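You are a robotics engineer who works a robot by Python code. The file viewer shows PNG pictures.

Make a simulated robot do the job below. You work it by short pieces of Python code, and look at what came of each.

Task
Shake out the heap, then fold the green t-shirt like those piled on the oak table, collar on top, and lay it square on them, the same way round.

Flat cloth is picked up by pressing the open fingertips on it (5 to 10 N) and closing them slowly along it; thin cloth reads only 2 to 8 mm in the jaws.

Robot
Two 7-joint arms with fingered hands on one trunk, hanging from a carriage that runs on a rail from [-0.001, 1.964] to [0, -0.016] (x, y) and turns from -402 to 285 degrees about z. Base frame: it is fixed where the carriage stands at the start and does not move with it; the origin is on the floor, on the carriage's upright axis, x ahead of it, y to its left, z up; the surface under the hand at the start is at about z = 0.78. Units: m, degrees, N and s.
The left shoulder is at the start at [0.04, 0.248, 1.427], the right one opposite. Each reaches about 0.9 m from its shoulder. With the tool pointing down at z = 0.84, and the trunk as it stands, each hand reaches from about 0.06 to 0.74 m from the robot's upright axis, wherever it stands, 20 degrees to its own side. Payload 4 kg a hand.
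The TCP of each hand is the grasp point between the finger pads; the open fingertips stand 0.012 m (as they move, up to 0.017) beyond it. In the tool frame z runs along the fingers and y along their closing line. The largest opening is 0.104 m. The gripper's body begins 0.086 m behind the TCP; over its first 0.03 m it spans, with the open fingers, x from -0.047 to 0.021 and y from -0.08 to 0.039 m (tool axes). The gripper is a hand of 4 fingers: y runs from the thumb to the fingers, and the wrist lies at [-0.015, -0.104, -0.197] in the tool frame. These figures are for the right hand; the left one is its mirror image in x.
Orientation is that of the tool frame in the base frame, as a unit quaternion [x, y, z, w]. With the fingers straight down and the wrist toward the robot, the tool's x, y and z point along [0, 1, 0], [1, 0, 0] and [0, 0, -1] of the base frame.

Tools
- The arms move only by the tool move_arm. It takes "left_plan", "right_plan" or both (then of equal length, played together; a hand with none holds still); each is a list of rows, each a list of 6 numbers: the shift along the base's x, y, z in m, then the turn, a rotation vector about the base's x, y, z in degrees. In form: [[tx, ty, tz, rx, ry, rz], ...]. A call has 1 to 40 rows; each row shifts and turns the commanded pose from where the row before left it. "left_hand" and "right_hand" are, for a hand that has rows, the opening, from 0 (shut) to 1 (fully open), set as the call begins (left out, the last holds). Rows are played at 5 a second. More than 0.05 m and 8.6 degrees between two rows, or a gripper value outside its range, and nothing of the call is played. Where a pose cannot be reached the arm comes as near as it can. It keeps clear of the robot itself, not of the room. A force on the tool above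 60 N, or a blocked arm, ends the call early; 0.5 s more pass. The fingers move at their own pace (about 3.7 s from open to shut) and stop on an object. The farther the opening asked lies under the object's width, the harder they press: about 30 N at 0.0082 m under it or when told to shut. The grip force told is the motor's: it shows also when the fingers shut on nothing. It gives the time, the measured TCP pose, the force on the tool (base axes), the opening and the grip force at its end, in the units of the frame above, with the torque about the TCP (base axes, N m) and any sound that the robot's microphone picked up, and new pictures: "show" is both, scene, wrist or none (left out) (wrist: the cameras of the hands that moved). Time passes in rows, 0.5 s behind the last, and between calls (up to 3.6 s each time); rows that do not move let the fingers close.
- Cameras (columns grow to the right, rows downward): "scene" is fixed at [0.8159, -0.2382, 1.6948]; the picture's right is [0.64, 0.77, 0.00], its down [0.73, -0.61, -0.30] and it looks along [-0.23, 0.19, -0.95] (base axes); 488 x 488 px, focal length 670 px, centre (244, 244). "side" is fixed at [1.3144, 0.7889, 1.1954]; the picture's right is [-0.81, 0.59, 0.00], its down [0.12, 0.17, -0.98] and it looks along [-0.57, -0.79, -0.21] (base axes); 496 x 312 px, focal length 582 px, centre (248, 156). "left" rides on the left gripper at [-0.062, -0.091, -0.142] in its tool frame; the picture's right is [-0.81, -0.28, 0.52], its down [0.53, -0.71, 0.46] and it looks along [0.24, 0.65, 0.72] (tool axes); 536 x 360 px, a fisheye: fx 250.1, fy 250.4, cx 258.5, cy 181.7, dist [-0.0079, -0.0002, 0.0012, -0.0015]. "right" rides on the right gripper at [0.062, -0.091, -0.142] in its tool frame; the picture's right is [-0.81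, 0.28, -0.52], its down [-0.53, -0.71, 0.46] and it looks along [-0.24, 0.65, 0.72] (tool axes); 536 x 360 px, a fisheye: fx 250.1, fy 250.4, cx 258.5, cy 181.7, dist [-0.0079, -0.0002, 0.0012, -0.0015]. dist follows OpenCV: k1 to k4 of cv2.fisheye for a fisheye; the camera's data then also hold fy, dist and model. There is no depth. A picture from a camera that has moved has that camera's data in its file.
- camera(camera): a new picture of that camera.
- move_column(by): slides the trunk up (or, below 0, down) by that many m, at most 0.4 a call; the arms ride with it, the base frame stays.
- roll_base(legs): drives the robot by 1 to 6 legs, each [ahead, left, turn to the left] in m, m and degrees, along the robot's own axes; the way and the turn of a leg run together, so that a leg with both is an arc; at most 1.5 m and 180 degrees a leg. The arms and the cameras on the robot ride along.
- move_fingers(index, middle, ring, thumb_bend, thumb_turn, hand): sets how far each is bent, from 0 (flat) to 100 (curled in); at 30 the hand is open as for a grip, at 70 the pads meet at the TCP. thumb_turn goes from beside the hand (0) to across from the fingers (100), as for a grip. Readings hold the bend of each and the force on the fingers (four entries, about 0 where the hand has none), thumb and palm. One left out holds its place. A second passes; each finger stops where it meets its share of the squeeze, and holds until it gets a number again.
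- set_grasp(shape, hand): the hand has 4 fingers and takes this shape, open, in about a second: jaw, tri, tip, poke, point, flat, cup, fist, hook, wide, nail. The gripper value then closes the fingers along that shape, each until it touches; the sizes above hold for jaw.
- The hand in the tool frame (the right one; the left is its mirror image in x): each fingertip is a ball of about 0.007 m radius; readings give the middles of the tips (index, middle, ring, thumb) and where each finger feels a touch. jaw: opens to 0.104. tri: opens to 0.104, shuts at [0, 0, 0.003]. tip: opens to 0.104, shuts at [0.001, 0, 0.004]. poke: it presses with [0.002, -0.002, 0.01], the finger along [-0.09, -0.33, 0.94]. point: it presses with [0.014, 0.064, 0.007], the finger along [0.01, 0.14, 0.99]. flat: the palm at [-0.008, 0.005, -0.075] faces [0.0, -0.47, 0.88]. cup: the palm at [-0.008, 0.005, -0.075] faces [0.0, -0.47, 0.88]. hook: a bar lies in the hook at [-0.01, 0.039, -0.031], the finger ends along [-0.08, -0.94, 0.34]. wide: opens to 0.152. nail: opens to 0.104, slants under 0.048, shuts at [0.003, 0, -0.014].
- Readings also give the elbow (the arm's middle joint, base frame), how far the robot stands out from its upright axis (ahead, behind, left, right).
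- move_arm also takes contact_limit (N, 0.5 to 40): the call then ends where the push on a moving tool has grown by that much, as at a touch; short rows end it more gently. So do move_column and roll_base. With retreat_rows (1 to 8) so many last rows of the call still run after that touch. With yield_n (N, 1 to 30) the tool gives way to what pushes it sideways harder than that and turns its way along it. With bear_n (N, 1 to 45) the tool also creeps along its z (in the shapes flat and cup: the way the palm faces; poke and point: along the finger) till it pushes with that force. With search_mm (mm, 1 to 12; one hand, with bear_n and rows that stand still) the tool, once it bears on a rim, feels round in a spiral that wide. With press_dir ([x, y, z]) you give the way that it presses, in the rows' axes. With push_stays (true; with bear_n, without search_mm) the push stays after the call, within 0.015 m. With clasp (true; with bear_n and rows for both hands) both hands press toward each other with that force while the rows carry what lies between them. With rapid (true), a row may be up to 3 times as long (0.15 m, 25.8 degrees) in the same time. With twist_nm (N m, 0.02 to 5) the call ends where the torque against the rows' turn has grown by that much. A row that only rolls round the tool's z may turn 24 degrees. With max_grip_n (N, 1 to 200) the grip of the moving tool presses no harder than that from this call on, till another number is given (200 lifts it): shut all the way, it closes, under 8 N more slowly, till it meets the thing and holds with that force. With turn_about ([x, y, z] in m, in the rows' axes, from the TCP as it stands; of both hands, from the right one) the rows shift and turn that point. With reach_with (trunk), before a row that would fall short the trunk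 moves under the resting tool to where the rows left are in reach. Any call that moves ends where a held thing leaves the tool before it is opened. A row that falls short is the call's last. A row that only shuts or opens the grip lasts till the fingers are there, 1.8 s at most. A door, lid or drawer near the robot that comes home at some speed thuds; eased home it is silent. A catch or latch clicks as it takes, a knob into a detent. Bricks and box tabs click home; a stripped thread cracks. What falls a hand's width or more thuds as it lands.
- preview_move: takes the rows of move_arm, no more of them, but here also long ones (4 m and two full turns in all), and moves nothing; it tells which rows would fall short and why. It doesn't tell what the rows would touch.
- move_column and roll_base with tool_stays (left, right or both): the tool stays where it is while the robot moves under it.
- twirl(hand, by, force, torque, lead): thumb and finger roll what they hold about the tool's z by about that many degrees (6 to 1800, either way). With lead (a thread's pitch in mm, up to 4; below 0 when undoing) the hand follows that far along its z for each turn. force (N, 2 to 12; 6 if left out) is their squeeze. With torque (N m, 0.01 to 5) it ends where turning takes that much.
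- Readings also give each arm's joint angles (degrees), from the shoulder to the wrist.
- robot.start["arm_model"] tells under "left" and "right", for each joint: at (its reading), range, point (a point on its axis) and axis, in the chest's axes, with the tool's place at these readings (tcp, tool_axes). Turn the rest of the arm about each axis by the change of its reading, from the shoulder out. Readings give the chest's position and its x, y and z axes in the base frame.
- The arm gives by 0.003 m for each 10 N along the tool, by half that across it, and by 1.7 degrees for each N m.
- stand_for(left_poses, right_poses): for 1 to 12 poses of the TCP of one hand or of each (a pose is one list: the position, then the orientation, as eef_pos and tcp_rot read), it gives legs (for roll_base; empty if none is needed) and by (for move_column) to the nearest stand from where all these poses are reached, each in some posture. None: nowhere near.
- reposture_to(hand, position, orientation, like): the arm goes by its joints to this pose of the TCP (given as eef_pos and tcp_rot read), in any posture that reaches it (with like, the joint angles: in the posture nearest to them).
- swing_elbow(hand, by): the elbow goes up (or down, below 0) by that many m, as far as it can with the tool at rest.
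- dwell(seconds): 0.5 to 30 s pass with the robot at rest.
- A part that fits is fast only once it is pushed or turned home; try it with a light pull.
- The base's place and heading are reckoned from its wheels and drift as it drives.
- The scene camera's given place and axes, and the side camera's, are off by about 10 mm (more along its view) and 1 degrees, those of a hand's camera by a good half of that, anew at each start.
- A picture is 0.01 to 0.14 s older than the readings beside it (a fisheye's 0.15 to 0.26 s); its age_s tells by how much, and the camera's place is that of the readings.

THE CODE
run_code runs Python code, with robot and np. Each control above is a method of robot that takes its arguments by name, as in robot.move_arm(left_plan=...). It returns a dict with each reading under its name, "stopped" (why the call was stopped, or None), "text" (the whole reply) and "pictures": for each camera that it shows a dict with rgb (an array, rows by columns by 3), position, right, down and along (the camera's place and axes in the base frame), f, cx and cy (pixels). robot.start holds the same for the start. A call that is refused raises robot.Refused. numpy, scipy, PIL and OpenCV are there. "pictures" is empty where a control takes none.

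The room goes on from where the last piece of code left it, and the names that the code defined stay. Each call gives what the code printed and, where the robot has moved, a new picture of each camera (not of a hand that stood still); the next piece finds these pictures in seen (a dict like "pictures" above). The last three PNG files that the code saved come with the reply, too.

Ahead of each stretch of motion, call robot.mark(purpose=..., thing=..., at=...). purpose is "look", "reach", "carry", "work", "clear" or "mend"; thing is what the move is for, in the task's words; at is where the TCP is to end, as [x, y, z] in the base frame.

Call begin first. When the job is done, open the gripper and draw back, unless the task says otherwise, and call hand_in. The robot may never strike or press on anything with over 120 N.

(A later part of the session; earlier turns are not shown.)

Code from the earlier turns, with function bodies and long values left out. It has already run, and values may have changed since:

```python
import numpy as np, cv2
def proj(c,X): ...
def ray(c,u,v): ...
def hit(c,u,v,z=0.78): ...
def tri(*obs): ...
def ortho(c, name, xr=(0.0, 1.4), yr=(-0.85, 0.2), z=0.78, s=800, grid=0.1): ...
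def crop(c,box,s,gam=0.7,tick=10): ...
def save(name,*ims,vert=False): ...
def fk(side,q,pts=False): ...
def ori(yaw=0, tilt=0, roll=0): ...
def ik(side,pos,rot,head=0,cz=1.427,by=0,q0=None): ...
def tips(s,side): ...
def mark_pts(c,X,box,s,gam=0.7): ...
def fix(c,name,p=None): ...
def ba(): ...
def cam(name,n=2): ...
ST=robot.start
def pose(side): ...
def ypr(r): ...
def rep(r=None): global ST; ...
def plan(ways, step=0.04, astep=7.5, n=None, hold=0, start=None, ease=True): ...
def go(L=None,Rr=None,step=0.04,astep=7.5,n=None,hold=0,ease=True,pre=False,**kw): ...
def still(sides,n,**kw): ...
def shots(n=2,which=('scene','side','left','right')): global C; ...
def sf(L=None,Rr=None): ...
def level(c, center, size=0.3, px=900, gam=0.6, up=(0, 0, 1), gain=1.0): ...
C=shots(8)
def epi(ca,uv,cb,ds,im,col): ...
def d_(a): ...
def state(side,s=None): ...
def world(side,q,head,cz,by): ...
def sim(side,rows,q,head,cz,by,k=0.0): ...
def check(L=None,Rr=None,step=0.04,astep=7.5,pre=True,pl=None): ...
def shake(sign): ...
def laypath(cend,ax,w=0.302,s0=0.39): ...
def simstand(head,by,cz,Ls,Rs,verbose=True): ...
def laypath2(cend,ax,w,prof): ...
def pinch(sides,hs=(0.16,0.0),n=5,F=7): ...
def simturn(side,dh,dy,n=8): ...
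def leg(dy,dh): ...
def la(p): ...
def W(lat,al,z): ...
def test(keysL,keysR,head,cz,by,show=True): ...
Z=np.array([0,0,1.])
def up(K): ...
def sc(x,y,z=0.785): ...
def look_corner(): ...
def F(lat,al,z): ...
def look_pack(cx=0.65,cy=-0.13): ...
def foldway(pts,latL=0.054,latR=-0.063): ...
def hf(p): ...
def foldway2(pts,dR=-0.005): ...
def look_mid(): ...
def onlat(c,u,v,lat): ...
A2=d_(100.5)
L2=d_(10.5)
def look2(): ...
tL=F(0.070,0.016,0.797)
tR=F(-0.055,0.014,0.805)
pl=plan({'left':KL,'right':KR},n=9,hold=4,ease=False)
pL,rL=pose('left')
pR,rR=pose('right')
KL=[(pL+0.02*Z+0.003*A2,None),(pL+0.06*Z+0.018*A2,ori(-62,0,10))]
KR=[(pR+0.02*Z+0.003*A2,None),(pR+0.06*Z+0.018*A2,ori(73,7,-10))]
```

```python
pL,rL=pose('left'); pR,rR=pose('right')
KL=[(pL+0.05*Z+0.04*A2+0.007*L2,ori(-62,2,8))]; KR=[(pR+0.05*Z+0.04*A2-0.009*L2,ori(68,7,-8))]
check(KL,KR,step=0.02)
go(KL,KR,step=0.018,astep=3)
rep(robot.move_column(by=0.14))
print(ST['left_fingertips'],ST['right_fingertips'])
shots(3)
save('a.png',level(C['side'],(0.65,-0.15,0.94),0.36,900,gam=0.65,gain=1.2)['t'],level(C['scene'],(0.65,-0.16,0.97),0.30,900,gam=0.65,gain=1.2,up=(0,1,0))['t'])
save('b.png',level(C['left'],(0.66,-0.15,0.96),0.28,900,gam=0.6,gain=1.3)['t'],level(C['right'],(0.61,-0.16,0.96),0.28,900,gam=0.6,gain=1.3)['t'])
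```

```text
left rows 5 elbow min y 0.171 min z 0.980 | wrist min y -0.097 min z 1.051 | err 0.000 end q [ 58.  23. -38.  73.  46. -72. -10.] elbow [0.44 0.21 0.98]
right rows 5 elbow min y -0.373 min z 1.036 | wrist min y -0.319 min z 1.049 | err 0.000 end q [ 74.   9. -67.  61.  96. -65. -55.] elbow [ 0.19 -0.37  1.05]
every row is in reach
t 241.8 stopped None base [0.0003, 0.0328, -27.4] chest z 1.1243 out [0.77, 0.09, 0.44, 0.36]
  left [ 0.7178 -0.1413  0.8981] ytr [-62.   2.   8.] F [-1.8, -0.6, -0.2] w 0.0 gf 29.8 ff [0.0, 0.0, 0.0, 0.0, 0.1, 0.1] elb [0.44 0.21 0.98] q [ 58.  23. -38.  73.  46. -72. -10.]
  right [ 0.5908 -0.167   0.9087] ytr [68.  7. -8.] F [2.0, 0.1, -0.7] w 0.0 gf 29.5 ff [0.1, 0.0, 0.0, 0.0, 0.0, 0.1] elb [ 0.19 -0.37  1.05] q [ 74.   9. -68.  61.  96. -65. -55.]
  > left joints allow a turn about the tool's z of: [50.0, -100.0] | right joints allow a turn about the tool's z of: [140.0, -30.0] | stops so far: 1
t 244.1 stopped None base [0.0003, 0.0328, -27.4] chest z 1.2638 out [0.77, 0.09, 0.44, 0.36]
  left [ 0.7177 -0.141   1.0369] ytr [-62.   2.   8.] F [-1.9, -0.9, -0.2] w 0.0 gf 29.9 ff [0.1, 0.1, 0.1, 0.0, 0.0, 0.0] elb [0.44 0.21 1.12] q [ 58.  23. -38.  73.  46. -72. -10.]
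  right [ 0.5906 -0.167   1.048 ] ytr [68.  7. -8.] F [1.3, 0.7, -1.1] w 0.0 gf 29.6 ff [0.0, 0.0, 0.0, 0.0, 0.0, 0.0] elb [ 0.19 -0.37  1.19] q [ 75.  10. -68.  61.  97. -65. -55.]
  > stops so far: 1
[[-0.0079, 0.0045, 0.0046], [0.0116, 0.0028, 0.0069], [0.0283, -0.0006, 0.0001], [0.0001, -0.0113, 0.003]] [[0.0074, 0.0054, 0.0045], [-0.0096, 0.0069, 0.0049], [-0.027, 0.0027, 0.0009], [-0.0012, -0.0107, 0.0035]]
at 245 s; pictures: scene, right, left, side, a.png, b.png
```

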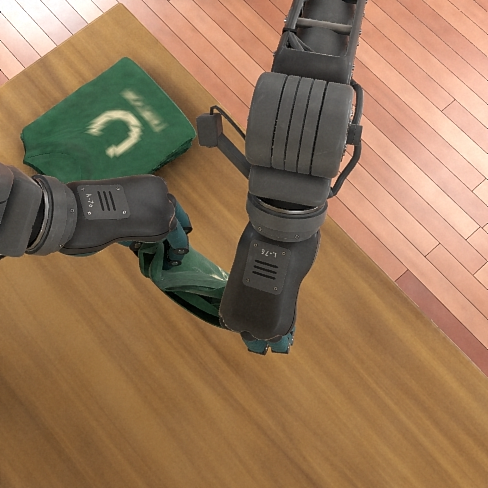

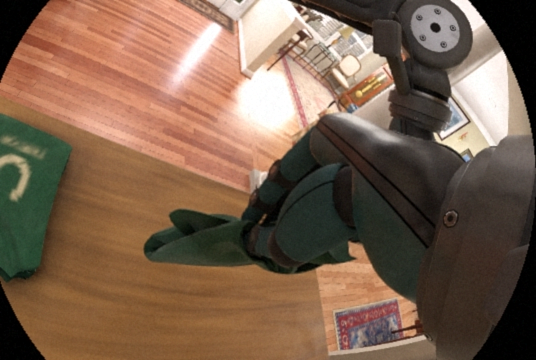

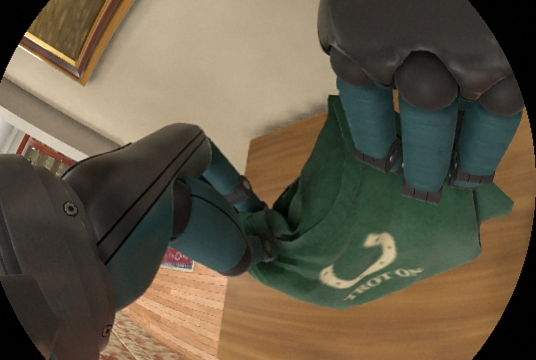

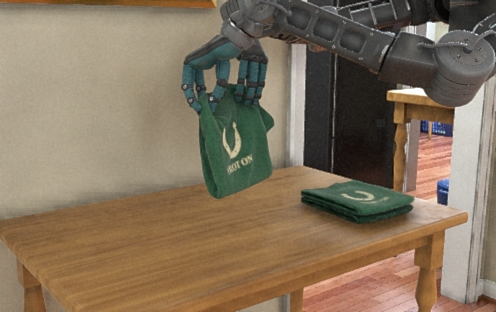

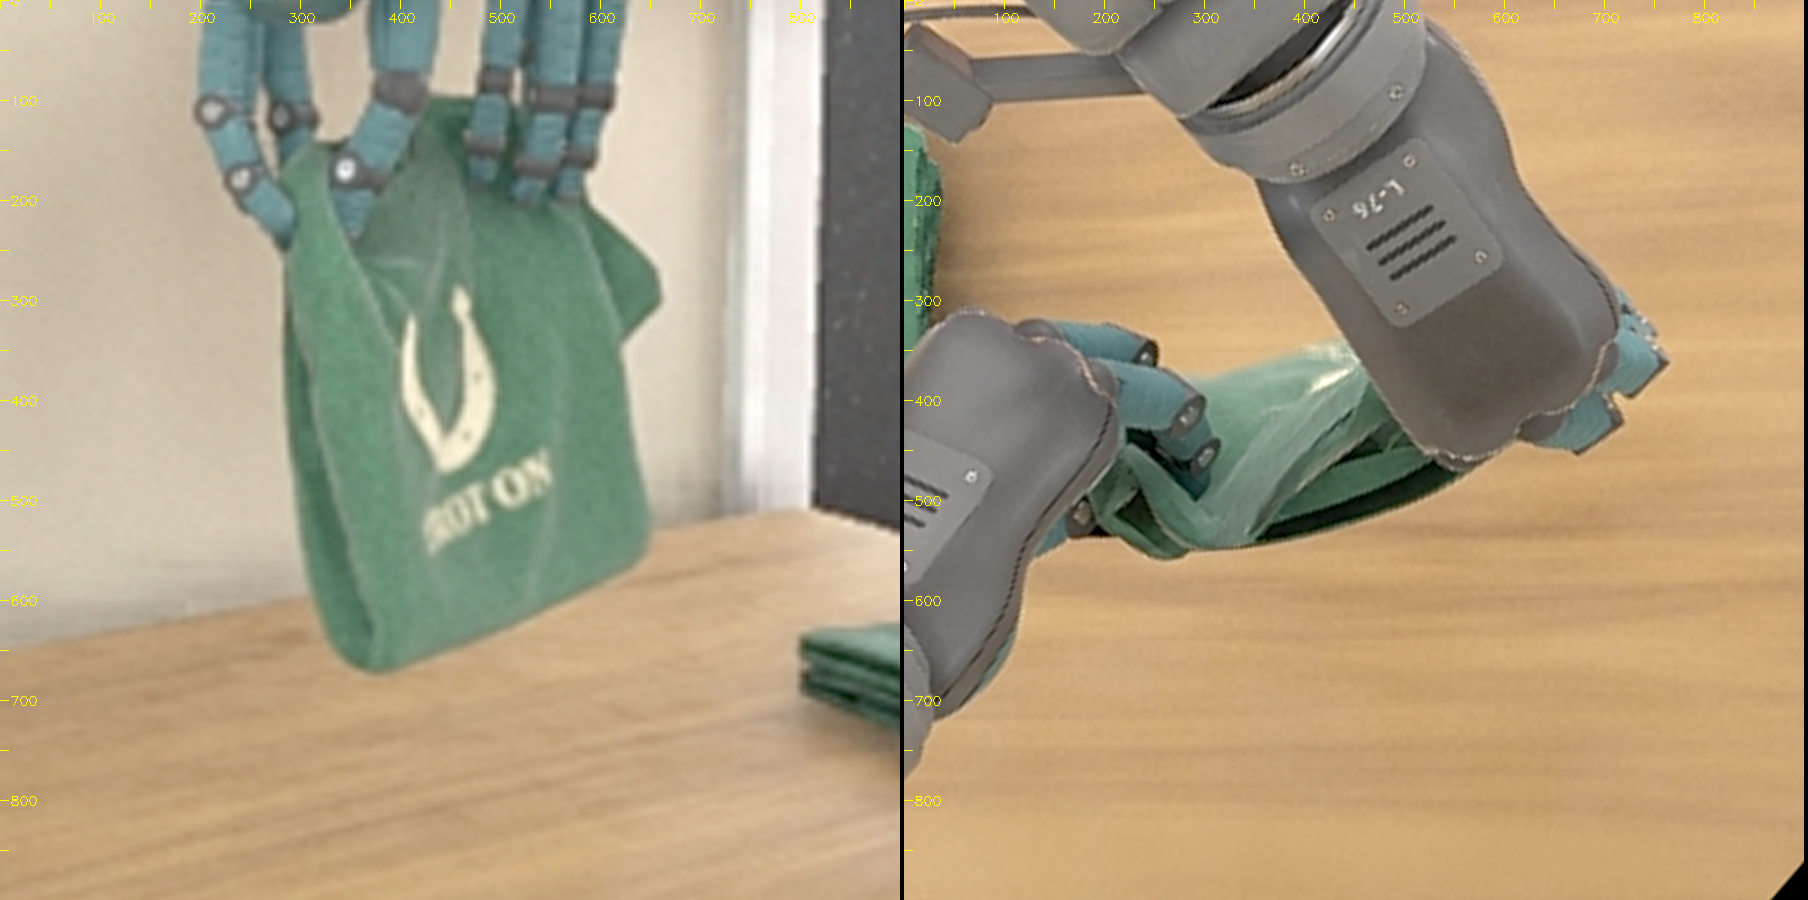

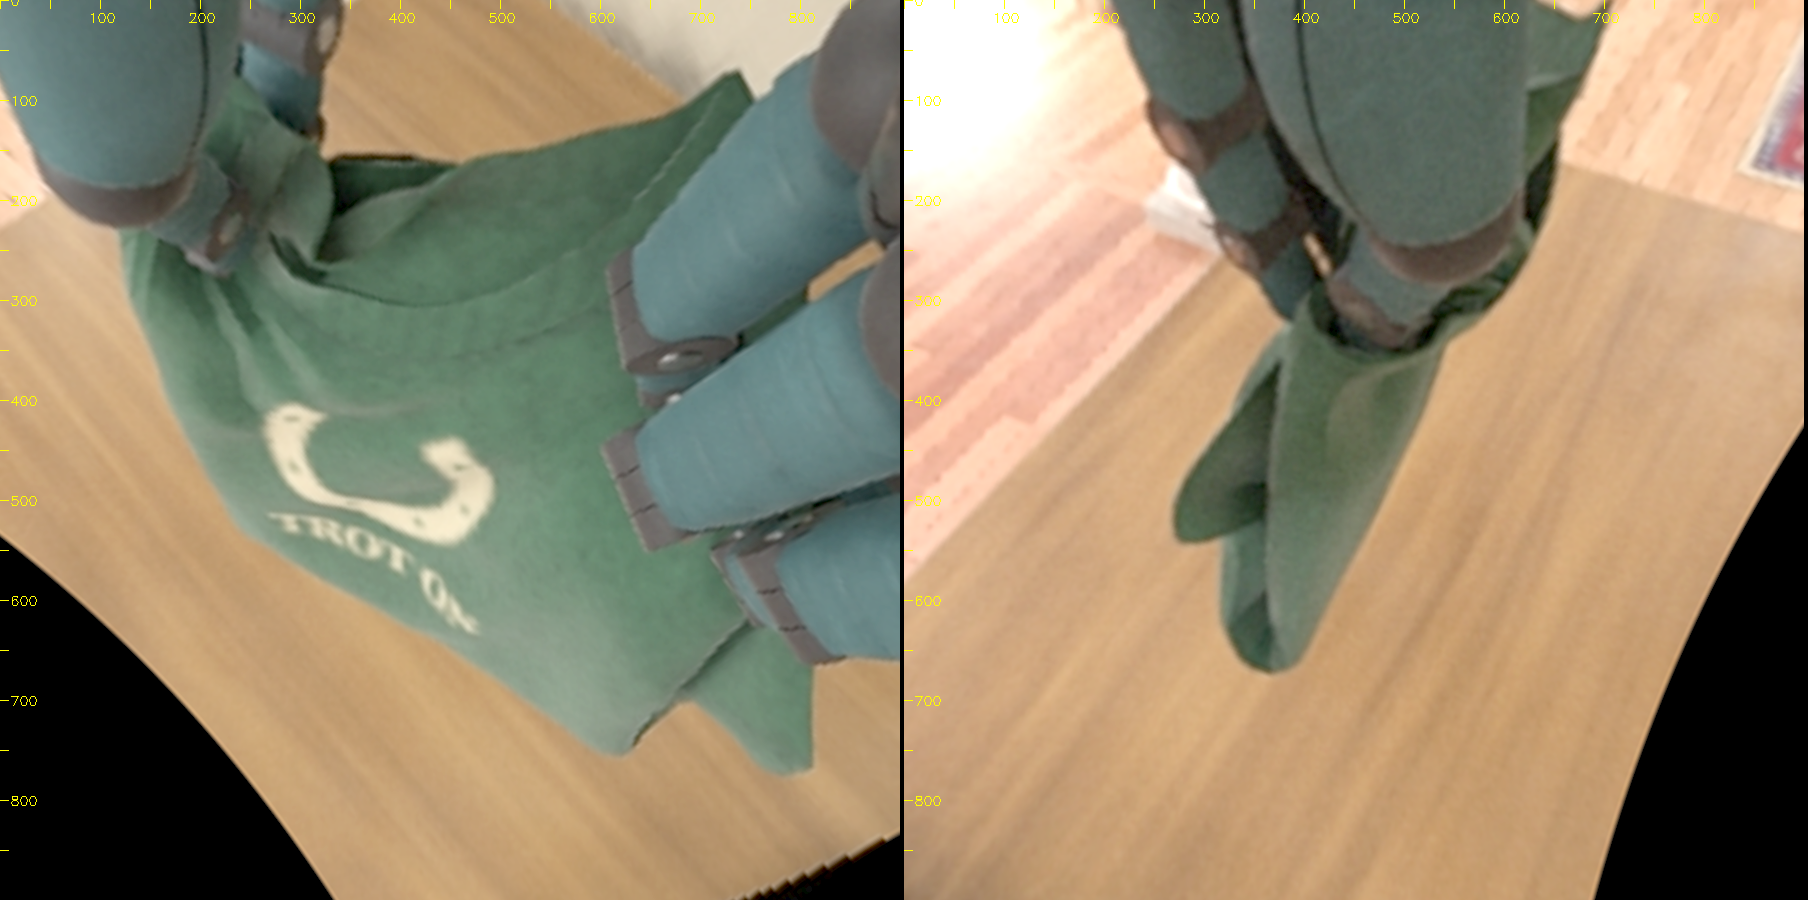

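```python
cs=level(C['side'],(0.65,-0.15,0.94),0.36,900); cl=level(C['left'],(0.66,-0.15,0.96),0.28,900); cr=level(C['right'],(0.61,-0.16,0.96),0.28,900)
p1,e=tri((cs,640,560),(cl,620,752),(cr,365,668)); print('near bottom',p1.round(3),e)
p2,e=tri((cs,375,672),(cl,250,540)); print('far bottom',p2.round(3),e)
p3,e=tri((cs,660,298),(cl,805,770),(cr,280,535)); print('sleeve tip',p3.round(3),e)
TL=tips(ST,'left'); TR=tips(ST,'right'); gl=(TL[0]+TL[3])/2; gr=(TR[0]+TR[3])/2; print(gl.round(3),gr.round(3),np.degrees(np.arctan2(*(gl-gr)[1::-1])))
def simall(dy,dh,cz=None):
    out={}
    for s in ('left','right'):
        q,head,c,by=state(s); p,r,_=world(s,q,head+dh,c,by+dy); out[s]=(p+(pose(s)[0]-world(s,q,head,c,by)[0]),r,q,head+dh,c,by+dy)
    return out
for dy,dh in ((0.24,-11),(0.20,-11),(0.28,-14)):
    o=simall(dy,dh); print(dy,dh,[o[s][0].round(3) for s in o])
    for s,way in (('left',[((0.41,0.0,1.02),ori(-72,0,5)),((0.41,-0.05,0.97),ori(-72,-3,5)),((0.41,-0.158,0.835),ori(-72,-5,5))]),('right',[((0.285,0.0,1.03),ori(57,5,-5)),((0.285,-0.05,0.98),ori(58,6,-5)),((0.285,-0.158,0.845),ori(60,7,-5))])):
        p,r,q,h,c,by=o[s]
        pl=plan({s:way},start={s:(p,r)}); oo=sim(s,np.array(pl[s+'_plan']),q,h,c,by); E=np.array([x[1] for x in oo]); Q=np.array([x[0] for x in oo])
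        print('  ',s,'err %.3f'%max(x[3] for x in oo),'elbow min',E.min(0).round(2),'max',E.max(0).round(2),'qmin',Q.min(0).round(),'qmax',Q.max(0).round())
```

```text
near bottom [ 0.556 -0.144  0.881] [array([0.8, 3.5]), array([  6.9, -27.3]), array([-26.7,  -1.2])]
far bottom [ 0.719 -0.088  0.872] [array([19.8,  5.4]), array([ -1. , -18.2])]
sleeve tip [ 0.544 -0.148  0.993] [array([ 2. , -3.3]), array([ -9.7, -13.9]), array([-7. ,  7.2])]
[ 0.713 -0.14   1.032] [ 0.587 -0.168  1.043] 12.683396202430407
0.24 -11 [array([ 0.67 , -0.034,  1.037]), array([ 0.541, -0.036,  1.048])]
   left err 0.000 elbow min [0.36 0.27 1.04] max [0.47 0.41 1.11] qmin [ 41.  -0. -59.  66.  23. -91.  -6.] qmax [ 55.  28. -39. 118.  45. -64.  24.]
   right err 0.000 elbow min [-0.13 -0.26  1.12] max [ 0.09 -0.18  1.18] qmin [ 48.  14. -70.  70.  92. -64. -80.] qmax [ 73.  53. -69. 123. 107. -56. -31.]
0.2 -11 [array([ 0.67 , -0.074,  1.037]), array([ 0.541, -0.076,  1.048])]
   left err 0.000 elbow min [0.37 0.27 1.03] max [0.47 0.4  1.11] qmin [ 38.   7. -58.  77.  22. -91.  -6.] qmax [ 55.  33. -38. 126.  45. -67.  25.]
   right err 0.000 elbow min [-0.13 -0.29  1.12] max [ 0.09 -0.22  1.18] qmin [ 49.  14. -73.  70.  86. -63. -74.] qmax [ 73.  52. -69. 126. 104. -53. -23.]
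0.28 -14 [array([ 0.653, -0.029,  1.037]), array([ 0.523, -0.024,  1.048])]
   left err 0.000 elbow min [0.35 0.27 1.05] max [0.47 0.41 1.11] qmin [ 43.  -4. -57.  56.  23. -90.  -6.] qmax [ 56.  26. -39. 114.  45. -61.  25.]
   right err 0.000 elbow min [-0.14 -0.21  1.11] max [ 0.06 -0.15  1.18] qmin [ 51.  15. -69.  70.  95. -64. -86.] qmax [ 73.  50. -67. 117. 108. -61. -39.]
at 245 s; pictures: none, as the robot has not moved
```

```python
robot.mark(purpose='carry',thing='green t-shirt (folded)',at=[0.41,-0.158,0.84])
rep(robot.roll_base(legs=[leg(0.24,-11.5)]))
def grips():
    TL=tips(ST,'left'); TR=tips(ST,'right'); return (TL[0]+TL[3])/2,(TR[0]+TR[3])/2
gl,gr=grips(); print(gl.round(3),gr.round(3))
offL=pose('left')[1].inv().apply(gl-pose('left')[0]); offR=pose('right')[1].inv().apply(gr-pose('right')[0])
SP=np.linalg.norm((gl-gr)[:2]); print(SP)
def packway(pts,sp=None):
    # (x,y,z of the left-hand frame,angle,left ytr,right ytr[,spacing])
    KL=[];KR=[]
    for q in pts:
        x,y,z,a,ol,orr=q[:6]; s=q[6] if len(q)>6 else SP; rl=ori(*ol); rr=ori(*orr); M=np.array([x,y,z])
        KL.append((M+d_(a)*s/2-rl.apply(offL),rl)); KR.append((M-d_(a)*s/2+0.009*Z-rr.apply(offR),rr))
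    return KL,KR
KL,KR=packway([(0.48,-0.035,1.03,0.5,(-73,1,6),(57,6,-6),SP-0.002),(0.349,-0.035,1.015,0,(-73,0,5),(57,6,-5),SP-0.003)])
check(KL,KR,step=0.03,pre=False)
pv=robot.preview_move(**plan({'left':KL,'right':KR},0.028,5))['text'].split('\n')[0]; print(pv)
if ST['stopped'] is None and pv.startswith('every row'):
    go(KL,KR,step=0.028,astep=5,hold=2)
def look3(z=0.9,y=-0.06):
    shots(3)
    save('a.png',level(C['side'],(0.345,y,z),0.36,900,gam=0.65,gain=1.2)['t'],ortho(C['scene'],None,(0.18,0.51),(-0.27,0.09),z=0.82,s=2500,grid=0.05))
    save('b.png',ortho(C['left'],None,(0.18,0.51),(-0.27,0.09),z=0.82,s=2500,grid=0.05),ortho(C['right'],None,(0.18,0.51),(-0.27,0.09),z=0.82,s=2500,grid=0.05))
    print([g.round(3) for g in grips()])
look3()
```

```text
t 247.2 stopped None base [-0.001, 0.2742, -38.8] chest z 1.264 out [0.77, 0.09, 0.44, 0.36]
  left [ 0.667  -0.0407  1.0378] ytr [-74.   2.   8.] F [-1.5, -0.2, -0.1] w 0.0 gf 30.0 ff [0.0, 0.0, 0.0, 0.0, 0.1, 0.1] elb [0.47 0.36 1.12] q [ 58.  23. -38.  73.  46. -72. -10.]
  right [ 0.537  -0.0405  1.0484] ytr [57.  7. -8.] F [1.4, 0.4, -0.7] w 0.0 gf 29.8 ff [0.0, 0.0, 0.0, 0.0, 0.0, 0.1] elb [ 0.11 -0.16  1.19] q [ 75.  10. -68.  61.  97. -65. -55.]
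  > stops so far: 1
[ 0.663 -0.038  1.033] [ 0.534 -0.041  1.044]
0.1297444955075953
left rows 10 elbow min y 0.362 min z 1.056 | wrist min y 0.059 min z 1.218 | err 0.000 end q [ 44.  21. -48. 111.  32. -89.  22.] elbow [0.43 0.37 1.06]
right rows 10 elbow min y -0.255 min z 1.165 | wrist min y -0.141 min z 1.214 | err 0.000 end q [ 62.  51. -67. 119.  96. -60. -38.] elbow [-0.11 -0.26  1.17]
every row is in reach
t 250.1 stopped None base [-0.0, 0.2757, -38.8] chest z 1.2641 out [0.57, 0.09, 0.42, 0.56]
  left [ 0.4157 -0.0373  1.0188] ytr [-73.   0.   5.] F [-0.6, -0.3, -0.6] w 0.0 gf 30.1 ff [0.1, 0.1, 0.0, 0.0, 0.1, 0.0] elb [0.42 0.37 1.05] q [ 44.  20. -47. 111.  31. -89.  22.]
  right [ 0.2892 -0.0343  1.0283] ytr [57.  6. -5.] F [0.6, 0.1, -0.6] w 0.0 gf 29.5 ff [0.0, 0.0, 0.0, 0.0, 0.1, 0.0] elb [-0.11 -0.25  1.16] q [ 61.  50. -66. 119.  95. -61. -38.]
  > left joints allow a turn about the tool's z of: [190.0, -50.0] | right joints allow a turn about the tool's z of: [140.0, -120.0] | stops so far: 1
[array([ 0.412, -0.035,  1.015]), array([ 0.286, -0.035,  1.024])]
at 251 s; pictures: scene, right, left, side, a.png, b.png
```

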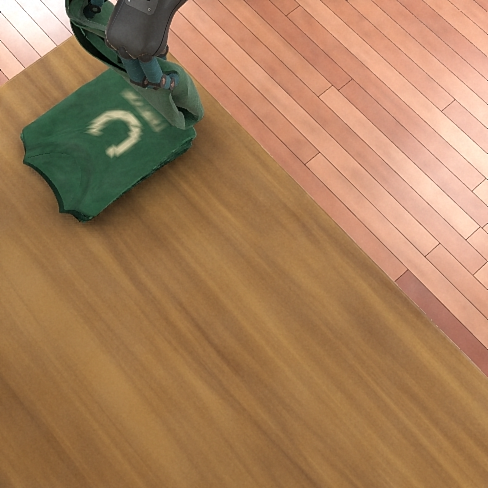

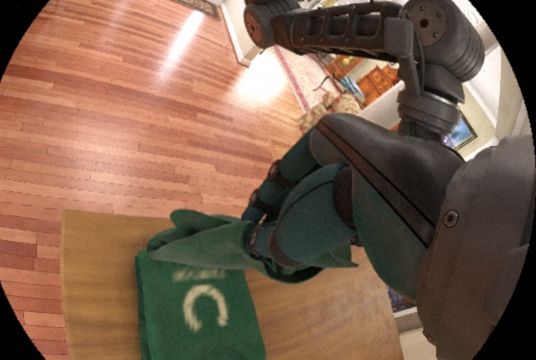

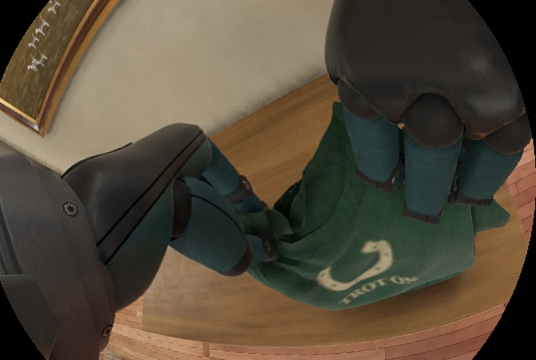

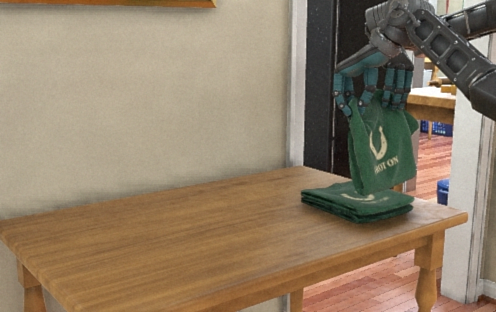

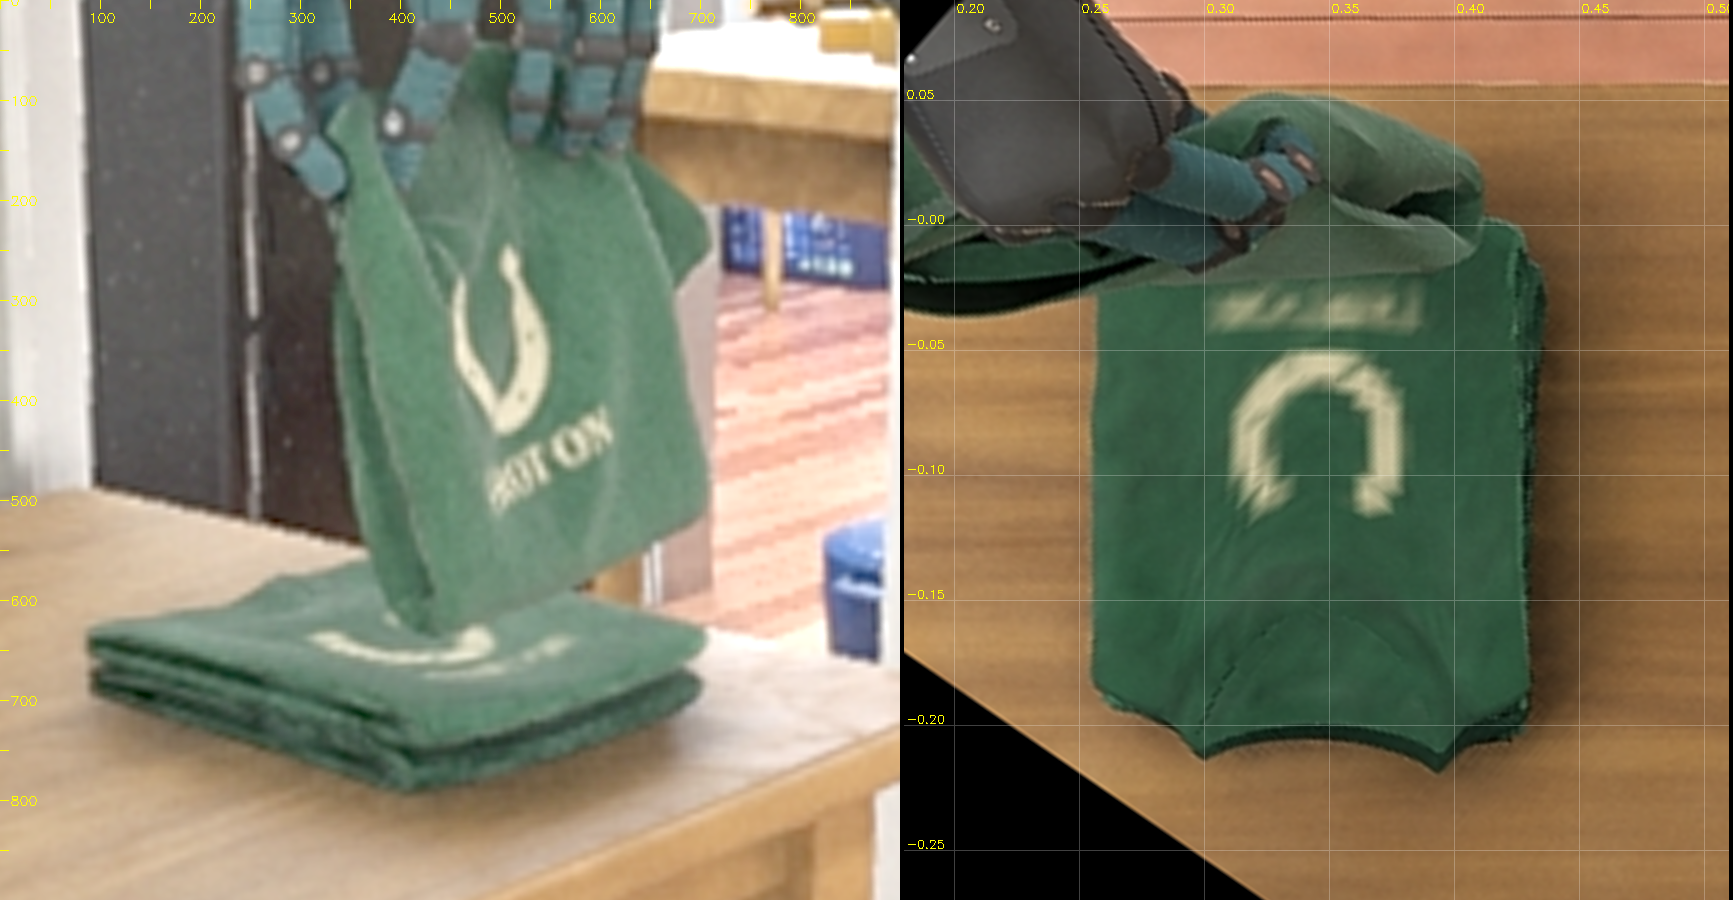

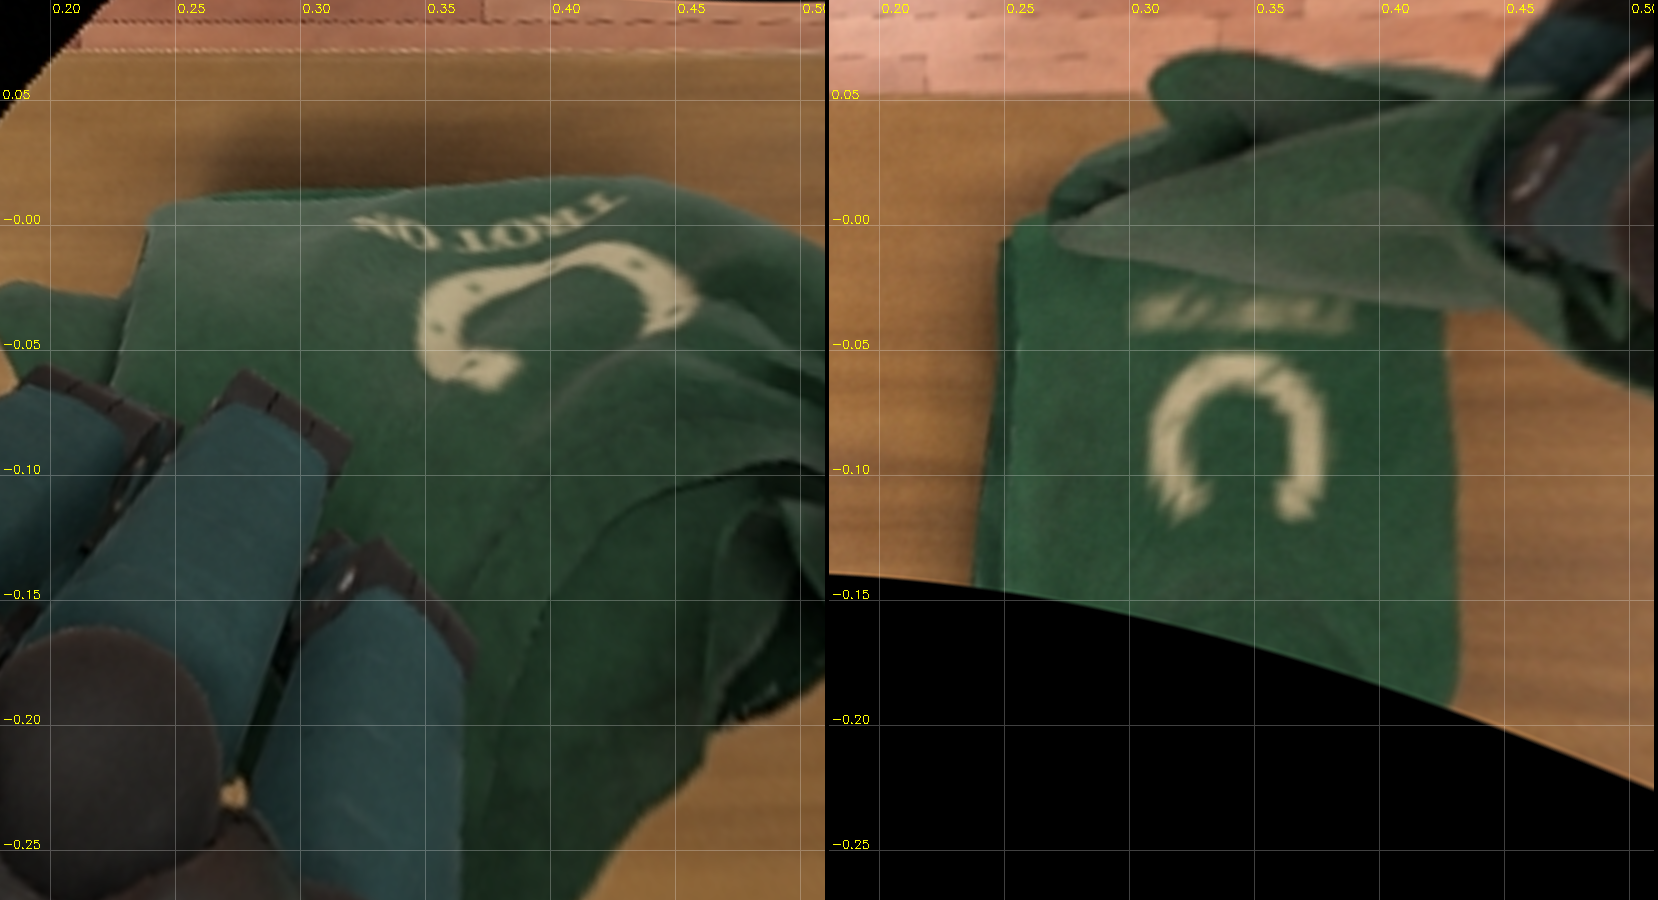

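```python
cs=level(C['side'],(0.345,-0.06,0.9),0.36,900)
def oc(cam,x,y,z=0.82):
    uv=proj(C[cam],np.array([x,y,z])); return (C[cam],uv[0],uv[1])
print('far bottom',tri((cs,420,630),oc('scene',0.410,0.003)))
print('near bottom',tri((cs,695,518),oc('right',0.268,0.003)),tri(oc('left',0.24,0.0),oc('right',0.268,0.003)))
print('pile far fold corner top',tri((cs,415,735),oc('scene',0.424,-0.002)))
print('pile near fold corner top',tri((cs,703,635),oc('right',0.255,0.002)))
print('pile far shoulder',tri((cs,90,635),oc('scene',0.429,-0.187)))
print([proj(cs,g).round() for g in tips(ST,'left')],[proj(cs,g).round() for g in tips(ST,'right')])
```

```text
far bottom (array([ 0.4242, -0.0056,  0.8517]), [array([-1. ,  0.5]), array([-0. , -0.3])])
near bottom (array([ 0.2546, -0.0069,  0.8641]), [array([-3.2,  0. ]), array([-0.7, -0.8])]) (array([ 0.253 , -0.0019,  0.8612]), [array([-3.7, -3.4]), array([-2.9, -4.3])])
pile far fold corner top (array([ 0.4245, -0.0029,  0.8134]), [array([ 9., -5.]), array([0.1, 2.7])])
pile near fold corner top (array([0.2564, 0.0023, 0.8162]), [array([ 2., -0.]), array([0.4, 0.5])])
pile far shoulder (array([ 0.4269, -0.1864,  0.8168]), [array([-1.6,  0.7]), array([-0.1, -0.5])])
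[array([366., 188.]), array([349., 197.]), array([338., 180.]), array([397., 187.])] [array([611., 132.]), array([572., 134.]), array([526., 122.]), array([579., 131.])]
at 251 s; pictures: none, as the robot has not moved
```

```python
S0=SP-0.003
KL,KR=packway([(0.352,-0.028,0.984,0,(-73,0,5),(57,6,-5),S0),(0.352,-0.058,0.961,-0.5,(-73,-1,6),(58,6,-6),S0),(0.352,-0.10,0.928,-1.5,(-73,-2,7),(60,7,-7),S0),(0.352,-0.132,0.887,-2.2,(-74,-4,8),(61,7,-8),S0)])
KR=[(p-Z*d,r) for (p,r),d in zip(KR,(0.007,0.006,0.004,0.002))]
check(KL,KR,step=0.02)
robot.mark(purpose='carry',thing='green t-shirt (folded)',at=[0.418,-0.16,0.845])
go(KL,KR,step=0.016,astep=5,hold=1)
look3(0.84,-0.09)
```

```text
left rows 11 elbow min y 0.296 min z 1.042 | wrist min y -0.054 min z 1.095 | err 0.000 end q [ 46.   6. -57.  79.  23. -72.  17.] elbow [0.38 0.3  1.05]
right rows 11 elbow min y -0.251 min z 1.127 | wrist min y -0.234 min z 1.081 | err 0.000 end q [ 50.  51. -67.  99. 102. -57. -71.] elbow [-0.13 -0.24  1.13]
every row is in reach
t 253.7 stopped None base [-0.0, 0.2757, -38.8] chest z 1.2644 out [0.64, 0.09, 0.33, 0.56]
  left [ 0.4197 -0.1369  0.8911] ytr [-74.  -4.   8.] F [-1.0, 0.0, -0.4] w 0.0 gf 29.9 ff [0.1, 0.0, 0.0, 0.0, 0.0, 0.1] elb [0.38 0.3  1.05] q [ 46.   6. -56.  79.  23. -72.  17.]
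  right [ 0.2921 -0.1281  0.8983] ytr [61.  7. -8.] F [0.4, 0.2, -0.4] w 0.0 gf 29.3 ff [0.0, 0.0, 0.0, 0.1, 0.2, 0.1] elb [-0.13 -0.24  1.13] q [ 49.  51. -66.  99. 102. -57. -71.]
  > left joints allow a turn about the tool's z of: [80.0, -80.0] | right joints allow a turn about the tool's z of: [150.0, -110.0] | stops so far: 1
[array([ 0.416, -0.134,  0.887]), array([ 0.289, -0.129,  0.894])]
at 255 s; pictures: scene, right, left, side, a.png, b.png
```

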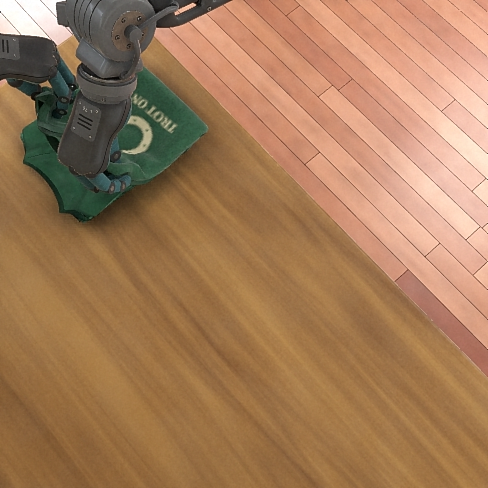

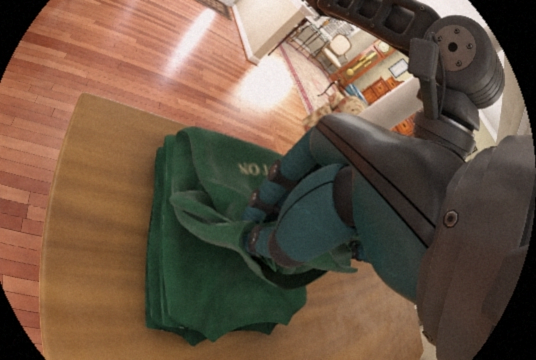

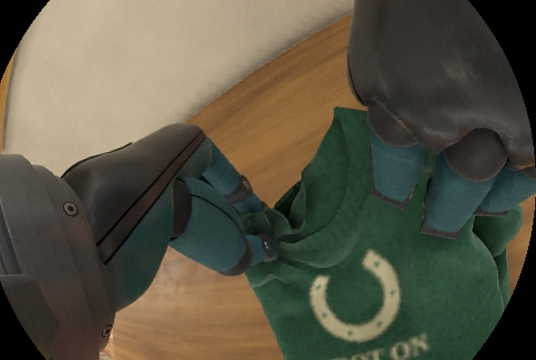

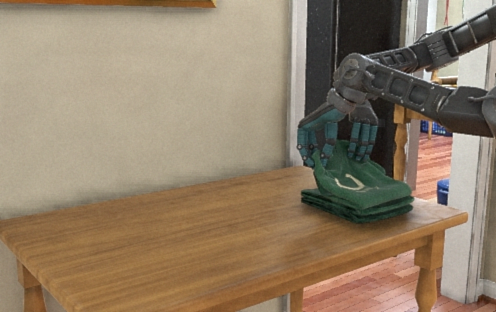

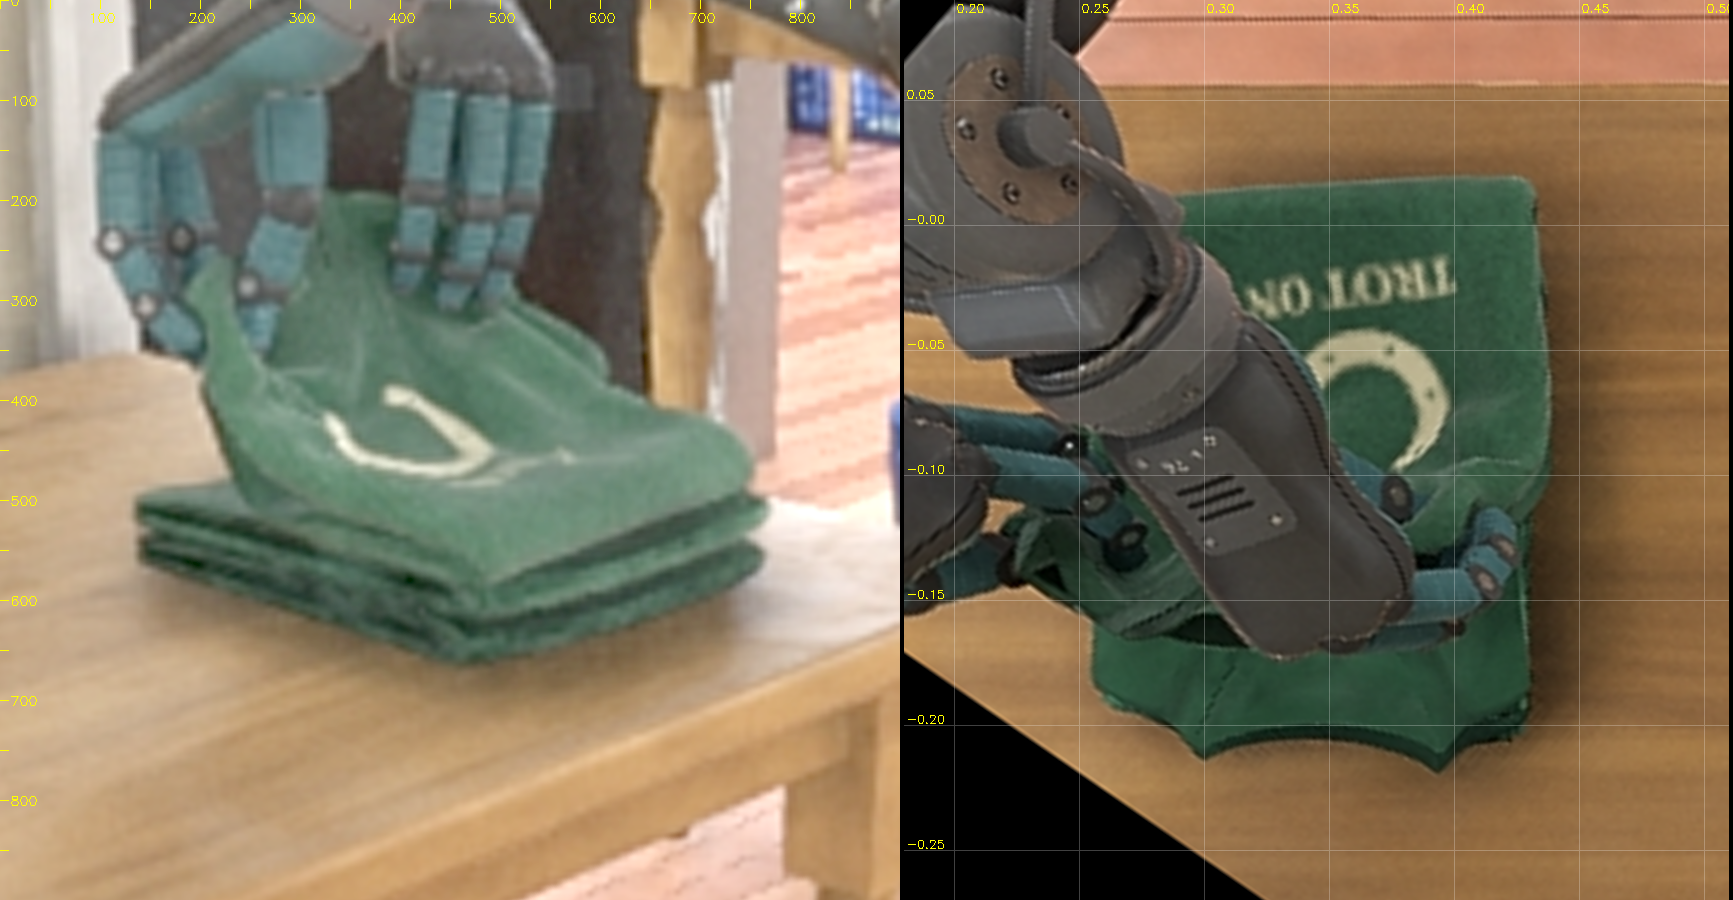

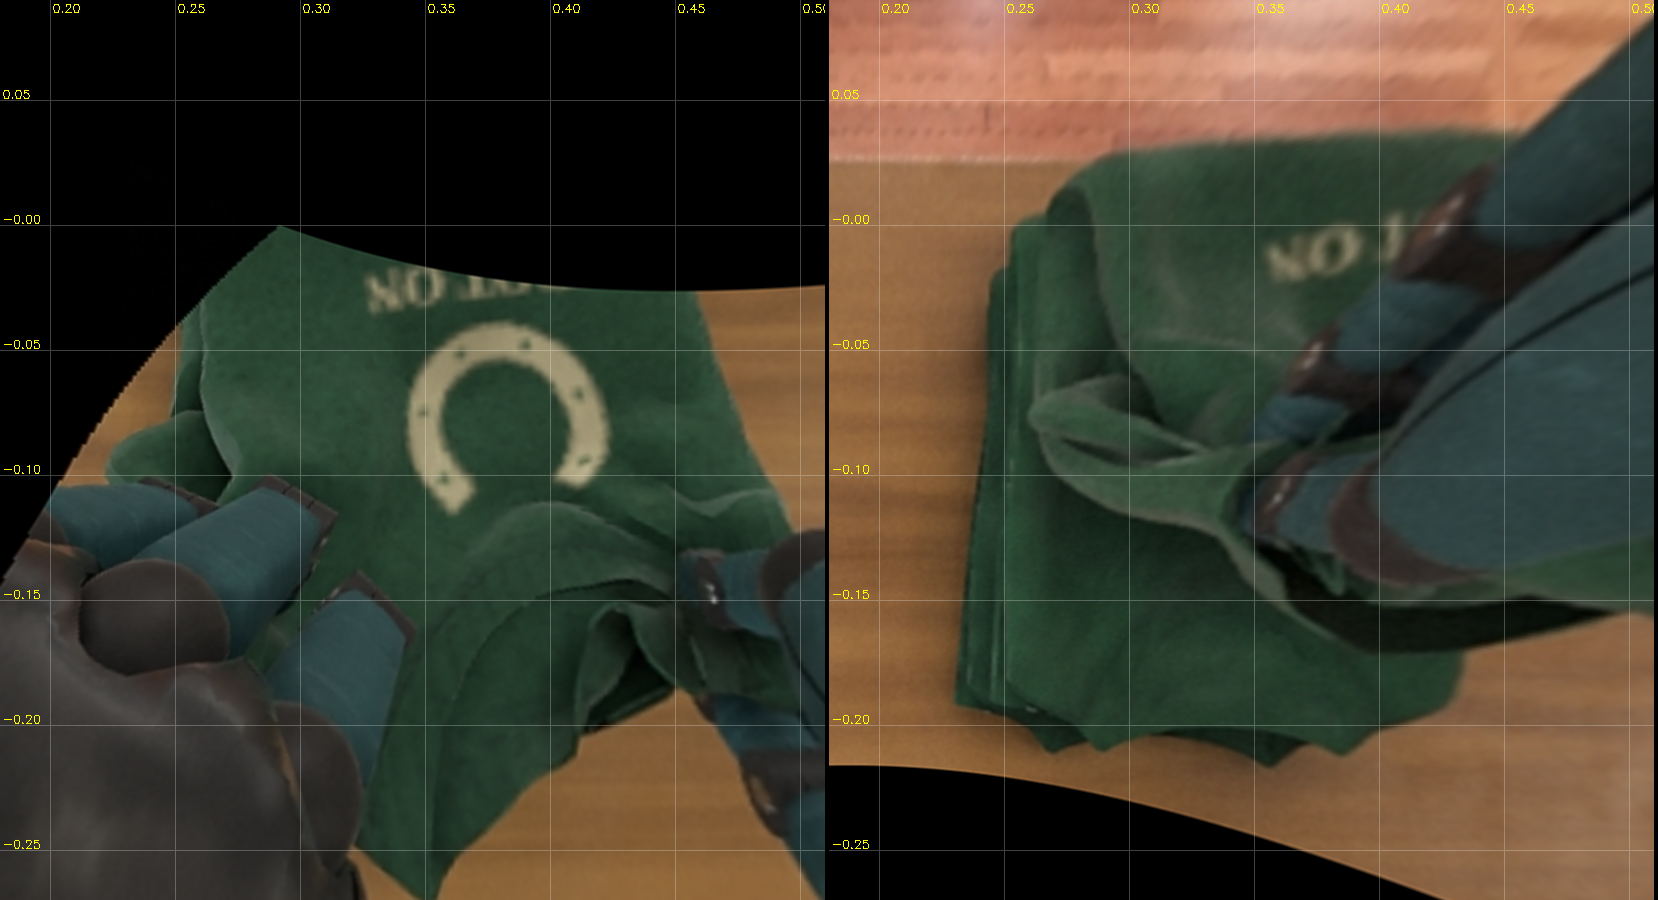

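```python
KL,KR=packway([(0.346,-0.150,0.872,-3.0,(-74,-4,8),(61,7,-8),S0),(0.344,-0.158,0.842,-3.2,(-74,-4,8),(62,7,-8),S0)])
check(KL,KR,step=0.02)
go(KL,KR,step=0.011,astep=5,hold=1)
look3(0.84,-0.09)
save('c.png',level(C['right'],(0.29,-0.14,0.83),0.22,900,gam=0.6,gain=1.3)['t'],level(C['left'],(0.39,-0.16,0.83),0.22,900,gam=0.6,gain=1.3)['t'])
```

```text
left rows 4 elbow min y 0.271 min z 1.049 | wrist min y -0.082 min z 1.051 | err 0.000 end q [ 46.  -0. -58.  67.  21. -65.  17.] elbow [0.36 0.27 1.05]
right rows 4 elbow min y -0.238 min z 1.114 | wrist min y -0.261 min z 1.038 | err 0.000 end q [ 47.  50. -66.  92. 105. -57. -81.] elbow [-0.13 -0.23  1.11]
every row is in reach
t 260.3 stopped None base [-0.0, 0.2756, -38.8] chest z 1.264 out [0.65, 0.09, 0.32, 0.56]
  left [ 0.411  -0.1645  0.8468] ytr [-74.  -4.   8.] F [-0.5, -0.4, 0.5] w 0.0 gf 29.7 ff [0.1, 0.0, 0.0, 0.0, 0.0, 0.0] elb [0.36 0.27 1.05] q [ 46.  -0. -58.  67.  21. -65.  17.]
  right [ 0.2841 -0.1539  0.8548] ytr [62.  7. -8.] F [0.2, 0.2, 0.1] w 0.0 gf 29.7 ff [0.1, 0.0, 0.0, 0.1, 0.1, 0.0] elb [-0.13 -0.23  1.12] q [ 47.  50. -67.  92. 105. -57. -81.]
  > left joints allow a turn about the tool's z of: [60.0, -60.0] | right joints allow a turn about the tool's z of: [40.0, -100.0] | stops so far: 1
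[array([ 0.407, -0.162,  0.843]), array([ 0.281, -0.155,  0.851])]
at 260 s; pictures: scene, right, left, side, a.png, b.png, c.png
```

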